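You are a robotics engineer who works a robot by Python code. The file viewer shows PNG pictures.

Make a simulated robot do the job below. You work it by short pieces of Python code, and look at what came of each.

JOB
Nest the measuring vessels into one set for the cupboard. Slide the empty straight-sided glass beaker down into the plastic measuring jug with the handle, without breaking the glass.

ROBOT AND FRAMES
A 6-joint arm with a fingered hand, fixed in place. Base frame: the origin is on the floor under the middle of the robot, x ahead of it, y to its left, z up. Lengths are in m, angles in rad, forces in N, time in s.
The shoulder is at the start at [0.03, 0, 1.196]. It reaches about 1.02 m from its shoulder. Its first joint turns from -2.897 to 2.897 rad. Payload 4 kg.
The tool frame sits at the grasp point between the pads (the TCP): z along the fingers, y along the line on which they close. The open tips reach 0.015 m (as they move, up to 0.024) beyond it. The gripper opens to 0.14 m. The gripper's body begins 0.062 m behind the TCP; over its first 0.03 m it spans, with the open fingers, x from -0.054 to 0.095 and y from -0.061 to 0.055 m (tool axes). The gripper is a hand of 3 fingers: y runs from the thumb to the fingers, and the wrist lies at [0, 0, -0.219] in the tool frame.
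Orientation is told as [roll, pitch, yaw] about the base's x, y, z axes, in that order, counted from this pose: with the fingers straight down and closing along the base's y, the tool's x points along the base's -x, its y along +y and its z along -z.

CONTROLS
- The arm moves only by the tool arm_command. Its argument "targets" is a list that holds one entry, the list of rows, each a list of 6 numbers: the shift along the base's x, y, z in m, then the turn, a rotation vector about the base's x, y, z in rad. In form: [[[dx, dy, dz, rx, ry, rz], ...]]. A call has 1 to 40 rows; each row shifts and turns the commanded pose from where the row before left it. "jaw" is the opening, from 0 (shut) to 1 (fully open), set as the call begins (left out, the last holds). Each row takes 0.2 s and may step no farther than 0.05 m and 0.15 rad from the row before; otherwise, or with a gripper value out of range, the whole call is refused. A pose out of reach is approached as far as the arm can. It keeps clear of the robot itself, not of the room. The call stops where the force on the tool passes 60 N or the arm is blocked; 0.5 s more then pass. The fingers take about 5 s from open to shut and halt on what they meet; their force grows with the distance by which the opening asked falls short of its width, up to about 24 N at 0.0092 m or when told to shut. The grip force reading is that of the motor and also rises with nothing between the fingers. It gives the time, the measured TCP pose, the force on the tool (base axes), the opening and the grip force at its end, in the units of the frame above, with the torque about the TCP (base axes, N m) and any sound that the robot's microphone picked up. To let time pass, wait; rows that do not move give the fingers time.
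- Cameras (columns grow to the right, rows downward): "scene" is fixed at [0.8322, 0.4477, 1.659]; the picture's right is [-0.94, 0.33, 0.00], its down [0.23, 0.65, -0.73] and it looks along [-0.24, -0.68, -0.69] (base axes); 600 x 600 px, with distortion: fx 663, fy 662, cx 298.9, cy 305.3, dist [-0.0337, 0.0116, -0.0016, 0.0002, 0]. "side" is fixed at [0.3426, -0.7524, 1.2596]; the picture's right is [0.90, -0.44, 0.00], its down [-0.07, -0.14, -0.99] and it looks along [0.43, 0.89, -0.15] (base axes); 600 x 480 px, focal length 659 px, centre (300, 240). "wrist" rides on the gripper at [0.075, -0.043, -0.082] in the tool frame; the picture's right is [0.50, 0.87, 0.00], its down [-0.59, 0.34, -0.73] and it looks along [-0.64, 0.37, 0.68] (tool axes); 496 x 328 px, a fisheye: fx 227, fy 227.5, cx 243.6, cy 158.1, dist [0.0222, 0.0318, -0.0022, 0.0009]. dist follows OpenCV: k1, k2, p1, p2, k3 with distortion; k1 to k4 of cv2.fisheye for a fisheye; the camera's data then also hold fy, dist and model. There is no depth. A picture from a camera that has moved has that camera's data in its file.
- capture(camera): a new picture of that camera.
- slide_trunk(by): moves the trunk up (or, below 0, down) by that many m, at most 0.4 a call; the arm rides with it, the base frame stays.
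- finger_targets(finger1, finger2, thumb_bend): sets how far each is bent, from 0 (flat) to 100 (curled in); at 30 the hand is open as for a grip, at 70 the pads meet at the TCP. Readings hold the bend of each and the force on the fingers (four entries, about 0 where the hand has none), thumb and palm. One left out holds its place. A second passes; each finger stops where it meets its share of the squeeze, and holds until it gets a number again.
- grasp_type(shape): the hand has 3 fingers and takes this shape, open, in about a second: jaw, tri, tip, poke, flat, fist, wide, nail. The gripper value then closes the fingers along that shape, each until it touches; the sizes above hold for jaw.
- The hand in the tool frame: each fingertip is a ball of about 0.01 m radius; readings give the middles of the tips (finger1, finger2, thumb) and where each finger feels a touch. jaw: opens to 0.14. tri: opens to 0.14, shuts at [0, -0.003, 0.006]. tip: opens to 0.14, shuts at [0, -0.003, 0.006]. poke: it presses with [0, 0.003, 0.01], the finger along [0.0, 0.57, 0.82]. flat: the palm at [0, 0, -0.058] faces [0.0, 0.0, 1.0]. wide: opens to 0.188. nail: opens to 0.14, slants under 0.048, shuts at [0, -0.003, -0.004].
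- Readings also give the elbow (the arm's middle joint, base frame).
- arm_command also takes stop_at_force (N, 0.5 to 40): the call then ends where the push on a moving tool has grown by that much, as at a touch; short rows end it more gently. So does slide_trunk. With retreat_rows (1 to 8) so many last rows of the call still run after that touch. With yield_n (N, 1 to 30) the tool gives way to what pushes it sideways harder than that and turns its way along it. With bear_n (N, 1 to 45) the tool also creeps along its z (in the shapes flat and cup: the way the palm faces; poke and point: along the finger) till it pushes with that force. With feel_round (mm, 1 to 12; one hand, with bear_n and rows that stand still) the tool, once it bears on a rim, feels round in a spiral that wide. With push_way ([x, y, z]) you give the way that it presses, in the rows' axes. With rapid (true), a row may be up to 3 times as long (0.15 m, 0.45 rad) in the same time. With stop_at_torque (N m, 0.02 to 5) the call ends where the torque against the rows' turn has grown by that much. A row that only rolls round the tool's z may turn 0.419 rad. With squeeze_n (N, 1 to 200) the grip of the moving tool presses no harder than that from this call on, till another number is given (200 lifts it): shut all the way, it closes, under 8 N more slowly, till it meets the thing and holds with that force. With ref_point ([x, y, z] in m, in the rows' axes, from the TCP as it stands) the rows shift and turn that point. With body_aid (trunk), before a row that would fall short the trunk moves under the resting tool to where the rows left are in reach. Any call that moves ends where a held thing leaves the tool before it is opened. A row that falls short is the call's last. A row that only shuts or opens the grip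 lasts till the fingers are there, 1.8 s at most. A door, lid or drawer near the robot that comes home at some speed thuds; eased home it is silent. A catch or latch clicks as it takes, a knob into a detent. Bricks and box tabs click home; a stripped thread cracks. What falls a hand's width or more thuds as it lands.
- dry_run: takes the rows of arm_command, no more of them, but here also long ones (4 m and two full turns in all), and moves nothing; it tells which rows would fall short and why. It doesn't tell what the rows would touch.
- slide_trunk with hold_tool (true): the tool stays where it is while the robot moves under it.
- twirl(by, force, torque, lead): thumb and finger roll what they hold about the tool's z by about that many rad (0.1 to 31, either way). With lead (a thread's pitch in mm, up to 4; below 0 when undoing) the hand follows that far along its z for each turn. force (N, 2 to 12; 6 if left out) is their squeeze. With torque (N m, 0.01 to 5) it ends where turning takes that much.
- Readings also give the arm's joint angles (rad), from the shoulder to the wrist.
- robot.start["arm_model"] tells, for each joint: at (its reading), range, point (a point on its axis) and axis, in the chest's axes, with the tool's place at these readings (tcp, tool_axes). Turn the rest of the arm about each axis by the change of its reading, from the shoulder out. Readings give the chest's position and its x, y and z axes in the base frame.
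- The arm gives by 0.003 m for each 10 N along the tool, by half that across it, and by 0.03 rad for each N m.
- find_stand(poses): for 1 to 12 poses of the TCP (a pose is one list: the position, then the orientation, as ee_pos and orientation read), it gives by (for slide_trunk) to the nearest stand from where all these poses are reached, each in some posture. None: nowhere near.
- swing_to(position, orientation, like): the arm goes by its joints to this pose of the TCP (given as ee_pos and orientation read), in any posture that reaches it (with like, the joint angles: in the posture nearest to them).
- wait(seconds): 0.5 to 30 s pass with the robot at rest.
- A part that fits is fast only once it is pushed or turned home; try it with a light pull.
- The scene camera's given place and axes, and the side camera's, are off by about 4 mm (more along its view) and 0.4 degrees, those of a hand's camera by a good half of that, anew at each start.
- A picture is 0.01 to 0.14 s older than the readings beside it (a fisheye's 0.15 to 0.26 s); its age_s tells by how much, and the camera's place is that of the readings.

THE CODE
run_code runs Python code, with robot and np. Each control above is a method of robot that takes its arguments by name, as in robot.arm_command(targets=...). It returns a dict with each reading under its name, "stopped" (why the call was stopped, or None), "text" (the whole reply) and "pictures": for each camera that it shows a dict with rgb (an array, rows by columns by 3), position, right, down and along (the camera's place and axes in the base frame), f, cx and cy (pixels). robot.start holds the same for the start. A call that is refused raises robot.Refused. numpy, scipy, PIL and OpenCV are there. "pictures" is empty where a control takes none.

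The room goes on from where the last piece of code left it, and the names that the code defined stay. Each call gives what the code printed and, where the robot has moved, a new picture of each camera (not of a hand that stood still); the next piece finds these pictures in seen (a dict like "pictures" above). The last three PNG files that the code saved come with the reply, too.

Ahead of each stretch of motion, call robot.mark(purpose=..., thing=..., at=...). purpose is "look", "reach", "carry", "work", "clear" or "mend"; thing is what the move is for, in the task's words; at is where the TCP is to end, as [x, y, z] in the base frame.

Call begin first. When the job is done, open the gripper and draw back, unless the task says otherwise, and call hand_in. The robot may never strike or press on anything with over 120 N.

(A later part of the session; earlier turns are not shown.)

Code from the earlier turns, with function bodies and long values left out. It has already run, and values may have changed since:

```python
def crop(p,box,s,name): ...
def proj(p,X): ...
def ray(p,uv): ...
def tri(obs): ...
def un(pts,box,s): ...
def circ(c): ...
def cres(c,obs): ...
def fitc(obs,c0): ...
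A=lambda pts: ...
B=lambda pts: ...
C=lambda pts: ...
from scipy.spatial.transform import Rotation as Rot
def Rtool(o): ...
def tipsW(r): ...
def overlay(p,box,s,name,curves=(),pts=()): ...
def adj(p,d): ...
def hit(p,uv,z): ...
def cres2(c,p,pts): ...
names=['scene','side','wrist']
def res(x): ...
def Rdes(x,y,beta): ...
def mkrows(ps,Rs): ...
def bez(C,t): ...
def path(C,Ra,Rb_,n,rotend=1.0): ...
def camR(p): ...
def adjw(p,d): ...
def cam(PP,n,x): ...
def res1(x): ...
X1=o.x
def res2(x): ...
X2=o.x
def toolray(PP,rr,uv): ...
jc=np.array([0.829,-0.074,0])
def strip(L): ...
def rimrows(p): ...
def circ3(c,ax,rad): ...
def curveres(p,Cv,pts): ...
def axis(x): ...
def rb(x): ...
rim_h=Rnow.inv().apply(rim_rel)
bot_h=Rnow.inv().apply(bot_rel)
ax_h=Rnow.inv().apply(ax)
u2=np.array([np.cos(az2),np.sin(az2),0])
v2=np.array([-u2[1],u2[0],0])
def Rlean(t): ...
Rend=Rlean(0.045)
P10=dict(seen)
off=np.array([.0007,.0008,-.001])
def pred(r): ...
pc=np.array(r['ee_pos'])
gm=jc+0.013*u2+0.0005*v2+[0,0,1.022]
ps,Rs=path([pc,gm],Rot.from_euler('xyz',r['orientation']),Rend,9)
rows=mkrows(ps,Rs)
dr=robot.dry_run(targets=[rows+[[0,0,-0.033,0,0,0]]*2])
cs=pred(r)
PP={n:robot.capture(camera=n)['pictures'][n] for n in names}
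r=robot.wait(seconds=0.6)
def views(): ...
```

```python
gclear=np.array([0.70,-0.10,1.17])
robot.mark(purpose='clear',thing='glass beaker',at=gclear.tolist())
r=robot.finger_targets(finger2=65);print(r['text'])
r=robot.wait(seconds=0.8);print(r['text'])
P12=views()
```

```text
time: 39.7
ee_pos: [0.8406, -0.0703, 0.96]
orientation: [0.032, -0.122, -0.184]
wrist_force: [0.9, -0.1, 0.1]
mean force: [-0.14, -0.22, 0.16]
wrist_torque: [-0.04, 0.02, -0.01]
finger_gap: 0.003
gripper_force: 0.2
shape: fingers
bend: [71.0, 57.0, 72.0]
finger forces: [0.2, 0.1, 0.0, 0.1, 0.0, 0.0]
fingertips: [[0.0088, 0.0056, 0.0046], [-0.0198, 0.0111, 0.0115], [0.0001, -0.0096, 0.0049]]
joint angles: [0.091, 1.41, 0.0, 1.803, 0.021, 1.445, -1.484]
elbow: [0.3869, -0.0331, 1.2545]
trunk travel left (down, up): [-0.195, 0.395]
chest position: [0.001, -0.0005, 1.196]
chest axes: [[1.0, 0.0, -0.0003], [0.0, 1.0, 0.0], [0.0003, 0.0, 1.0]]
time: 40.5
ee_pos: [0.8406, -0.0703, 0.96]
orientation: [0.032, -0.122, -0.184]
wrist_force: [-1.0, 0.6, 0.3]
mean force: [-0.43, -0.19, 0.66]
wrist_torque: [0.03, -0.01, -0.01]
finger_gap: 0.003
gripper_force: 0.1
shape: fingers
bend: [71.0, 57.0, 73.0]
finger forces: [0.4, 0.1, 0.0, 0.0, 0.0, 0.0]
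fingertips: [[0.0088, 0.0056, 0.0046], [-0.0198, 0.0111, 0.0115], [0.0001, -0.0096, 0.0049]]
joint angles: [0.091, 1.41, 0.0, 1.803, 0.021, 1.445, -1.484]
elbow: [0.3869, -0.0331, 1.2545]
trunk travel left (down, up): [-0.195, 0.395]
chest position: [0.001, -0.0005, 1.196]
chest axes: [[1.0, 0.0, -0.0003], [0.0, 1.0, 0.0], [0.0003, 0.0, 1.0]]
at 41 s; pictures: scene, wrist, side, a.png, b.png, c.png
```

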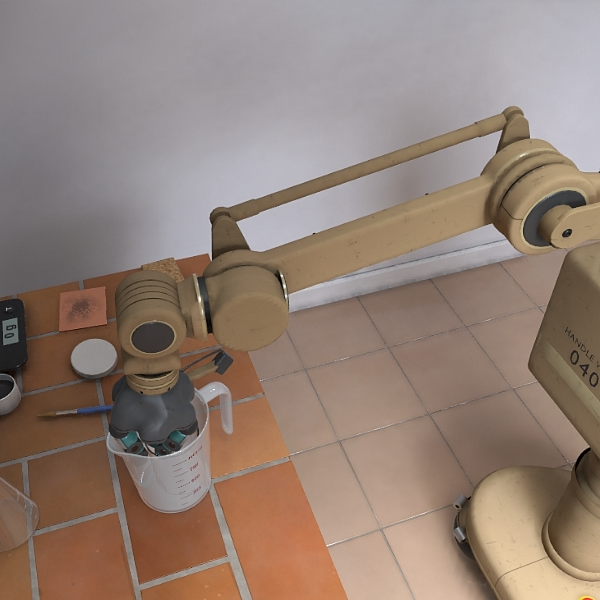

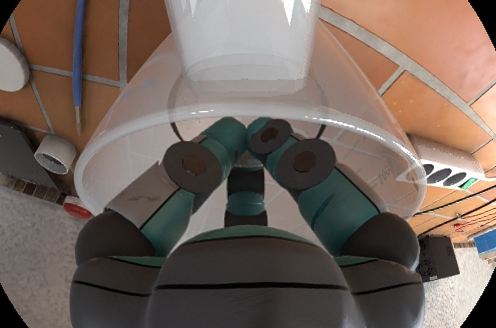

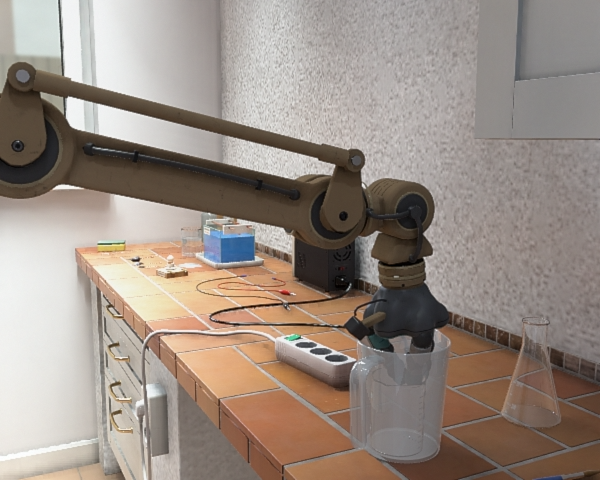

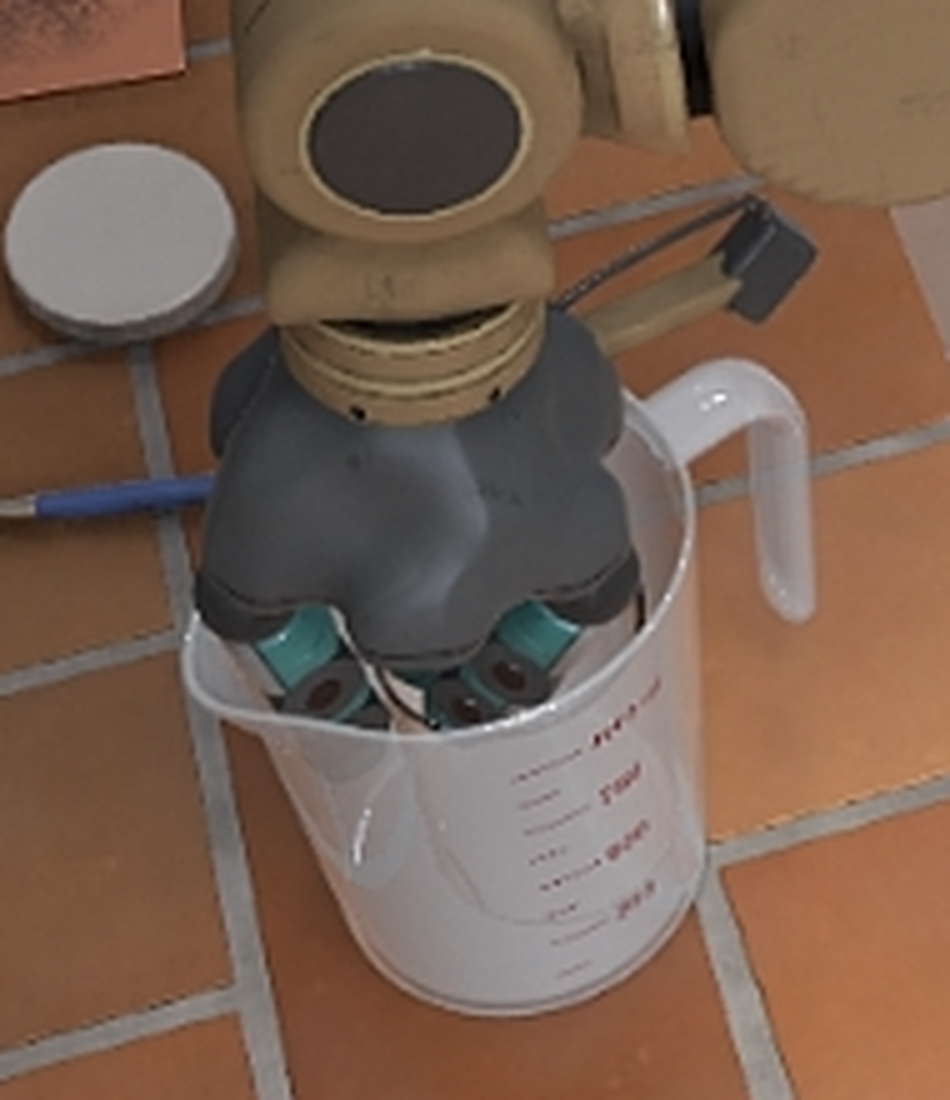

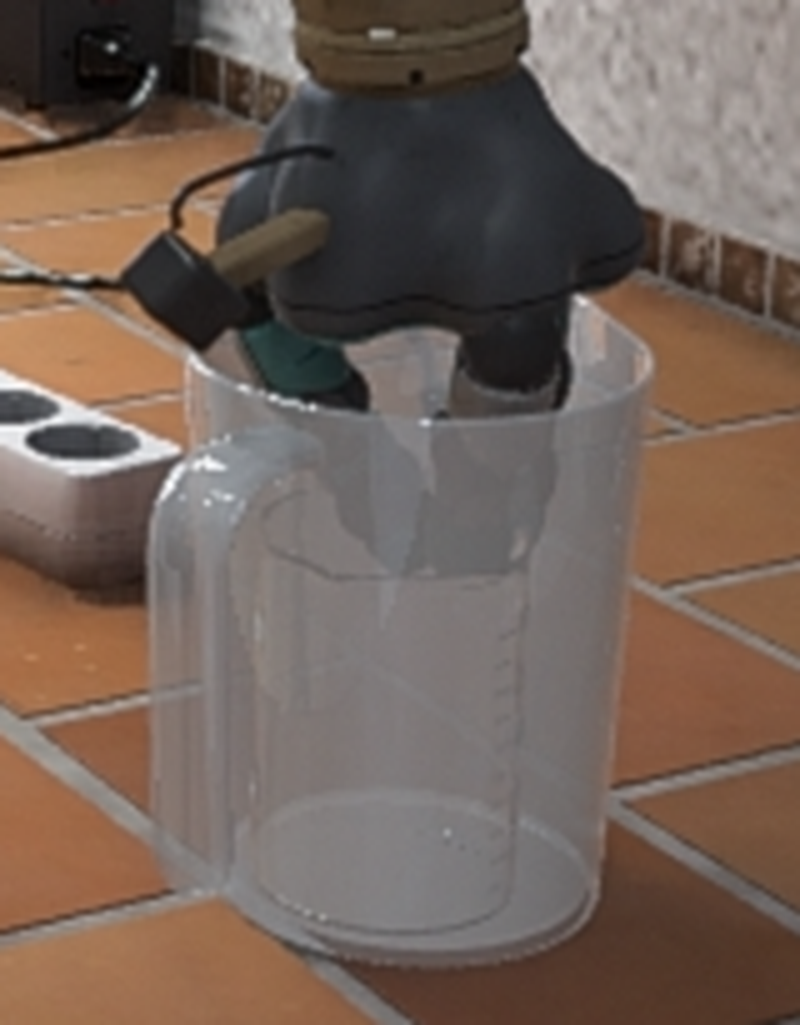

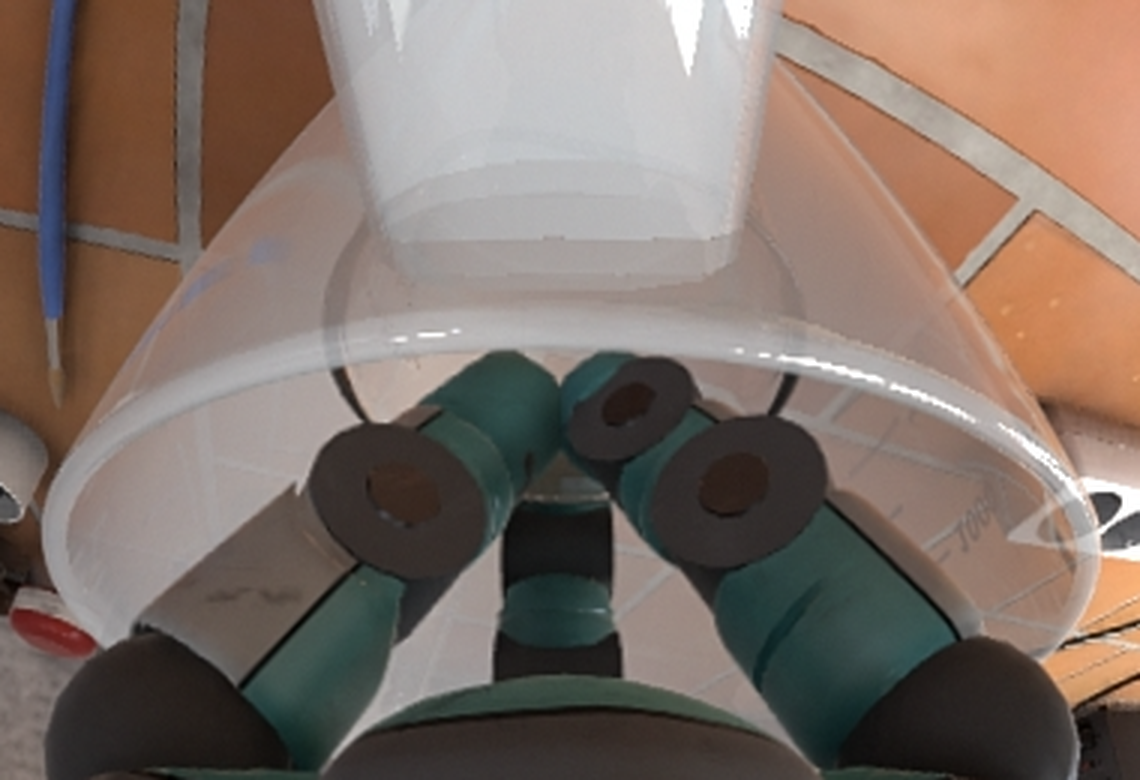

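```python
rows=[[0,0,z,0,0,0] for z in (0.002,0.003,0.004,0.005,0.005,0.005)]
r=robot.arm_command(targets=[rows],stop_at_force=3.5);print(r['text'])
if r['stopped'] is None and max(r['finger forces'])<0.35:
    r=robot.arm_command(targets=[[[-0.002,-0.0007,0.012,0,0,0],[-0.003,-0.001,0.018,0,0,0],[-0.003,-0.001,0.02,0,0,0],[-0.004,-0.001,0.016,0,0,0]]]);print(r['text'])
    if r['stopped'] is None:
        pc=np.array(r['ee_pos'])
        ps,Rs=path([pc,pc+[-0.015,-0.003,0.07],gclear],Rot.from_euler('xyz',r['orientation']),Rot.from_euler('z',-0.184),14)
        r=robot.arm_command(targets=[mkrows(ps,Rs)],jaw=1.0);print(r['text'])
```

```text
time: 42.2
ee_pos: [0.8411, -0.07, 0.9827]
orientation: [0.032, -0.122, -0.184]
wrist_force: [0.1, 0.1, 0.0]
wrist_torque: [0.03, 0.0, 0.01]
finger_gap: 0.0028
gripper_force: 0.0
shape: fingers
bend: [71.0, 59.0, 74.0]
finger forces: [0.1, 0.0, 0.1, 0.0, 0.0, 0.1]
fingertips: [[0.0088, 0.0056, 0.0046], [-0.0172, 0.01, 0.0102], [0.0001, -0.0096, 0.0049]]
joint angles: [0.091, 1.374, 0.0, 1.772, 0.021, 1.445, -1.484]
elbow: [0.3863, -0.0324, 1.2652]
joints allow a turn about the tool's z of: [4.363, -1.396]
trunk travel left (down, up): [-0.195, 0.395]
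chest position: [0.001, -0.0004, 1.196]
chest axes: [[1.0, 0.0, -0.0003], [0.0, 1.0, -0.0001], [0.0003, 0.0001, 1.0]]
time: 43.5
ee_pos: [0.8297, -0.0729, 1.0481]
orientation: [0.032, -0.122, -0.184]
wrist_force: [-0.4, -0.5, -1.0]
wrist_torque: [0.02, 0.03, -0.01]
finger_gap: 0.0028
gripper_force: 0.0
shape: fingers
bend: [71.0, 61.0, 74.0]
finger forces: [0.0, 0.0, 0.0, 0.0, 0.0, 0.1]
fingertips: [[0.0088, 0.0056, 0.0046], [-0.0152, 0.0084, 0.0089], [0.0001, -0.0096, 0.0049]]
joint angles: [0.098, 1.227, 0.0, 1.73, 0.023, 1.445, -1.489]
elbow: [0.3707, -0.0302, 1.321]
joints allow a turn about the tool's z of: [4.363, -1.396]
trunk travel left (down, up): [-0.195, 0.395]
chest position: [0.0012, -0.0005, 1.196]
chest axes: [[1.0, 0.0, -0.0006], [0.0, 1.0, 0.0], [0.0006, 0.0, 1.0]]
time: 46.6
ee_pos: [0.6985, -0.101, 1.171]
orientation: [0.003, -0.009, -0.183]
wrist_force: [-0.6, -0.1, 0.1]
wrist_torque: [0.02, 0.0, 0.03]
finger_gap: 0.1392
gripper_force: 0.1
shape: jaw
bend: [30.0, 30.0, 30.0]
finger forces: [0.0, 0.0, 0.0, 0.0, 0.1, 0.1]
fingertips: [[0.0704, 0.0411, 0.0048], [-0.0699, 0.0394, 0.0049], [-0.0001, -0.0804, 0.0054]]
joint angles: [0.15, 0.745, 0.0, 1.791, 0.002, 1.564, -1.539]
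elbow: [0.2755, -0.0376, 1.4631]
joints allow a turn about the tool's z of: [4.538, -1.396]
trunk travel left (down, up): [-0.195, 0.395]
chest position: [0.001, -0.0006, 1.196]
chest axes: [[1.0, 0.0, -0.0003], [0.0, 1.0, 0.0001], [0.0003, -0.0001, 1.0]]
at 47 s; pictures: scene, wrist, side
```

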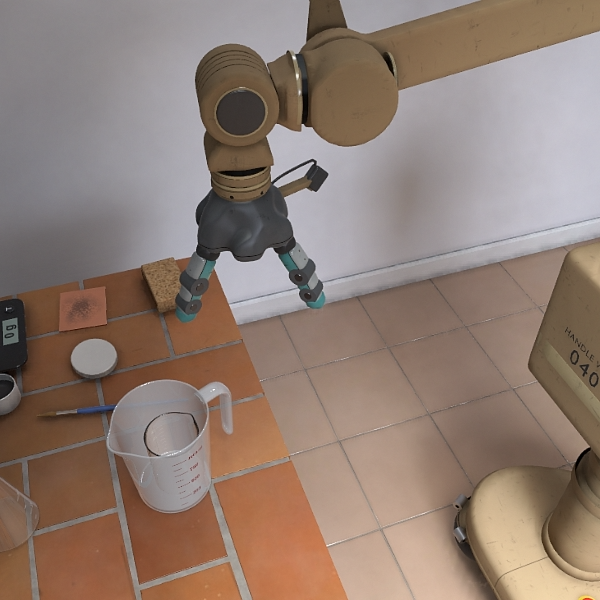

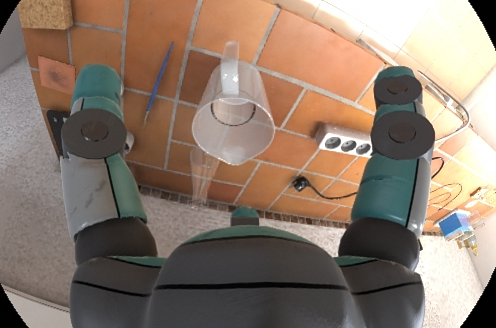

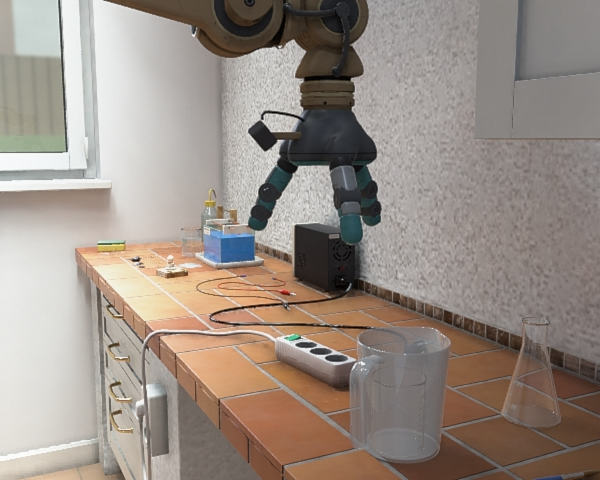

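```python
crop(seen['scene'],(90,360,260,530),5,'a.png');crop(seen['side'],(330,310,470,475),6,'b.png');crop(seen['wrist'],(170,30,300,180),6,'c.png')
```

```text
at 47 s; pictures: a.png, b.png, c.png
```

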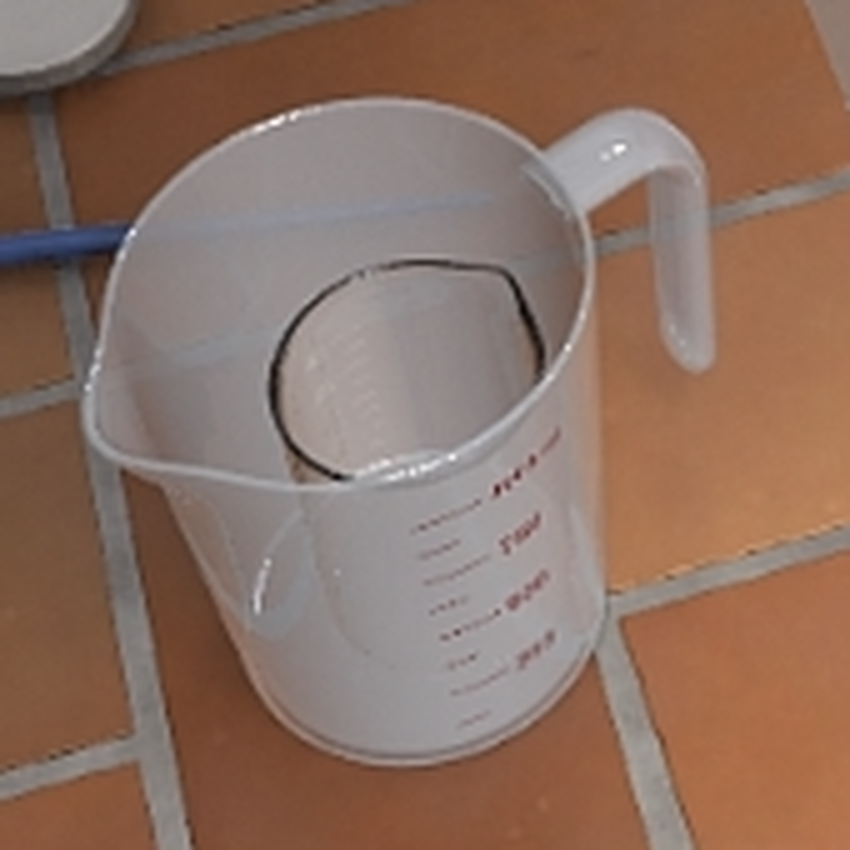

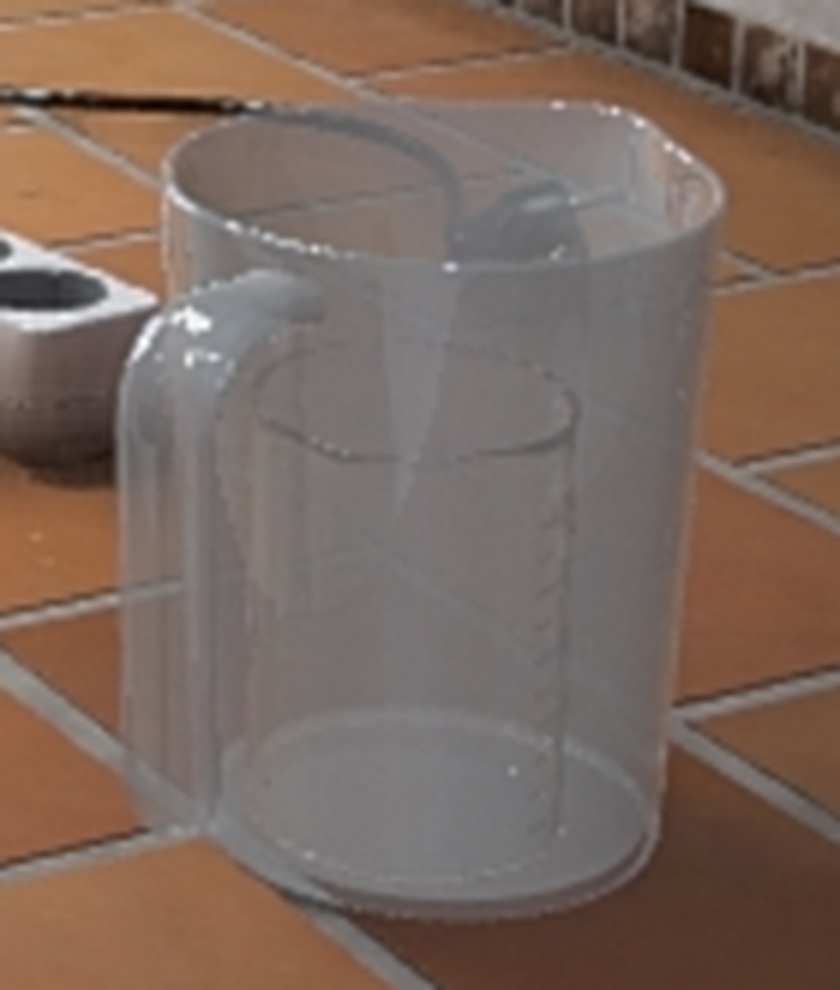

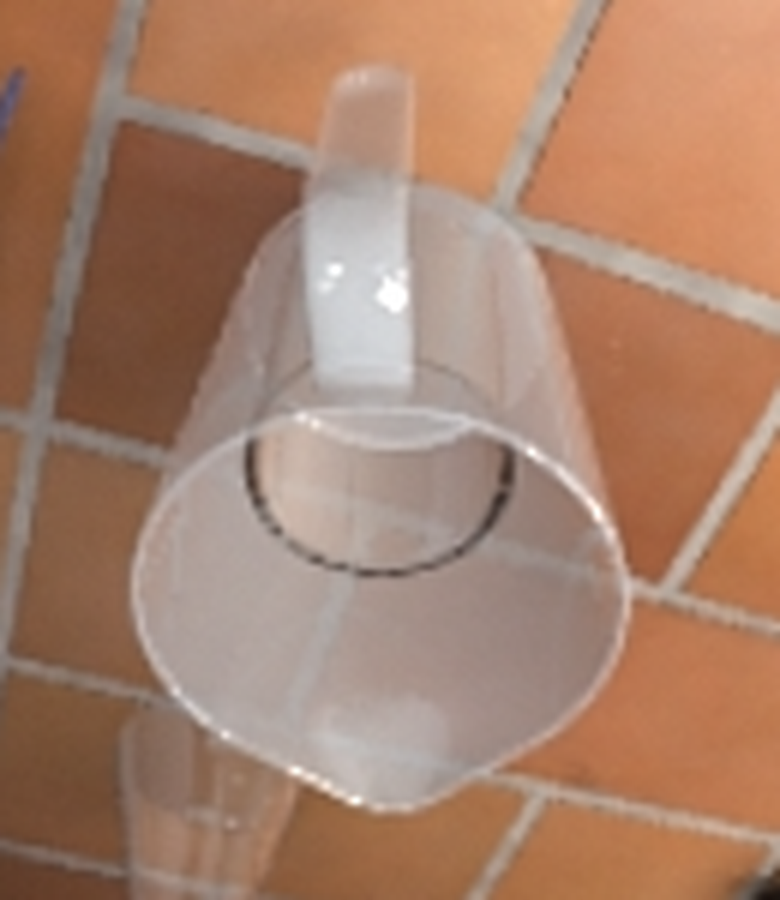

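Request:
hand_in()

```text
Handed in.
```

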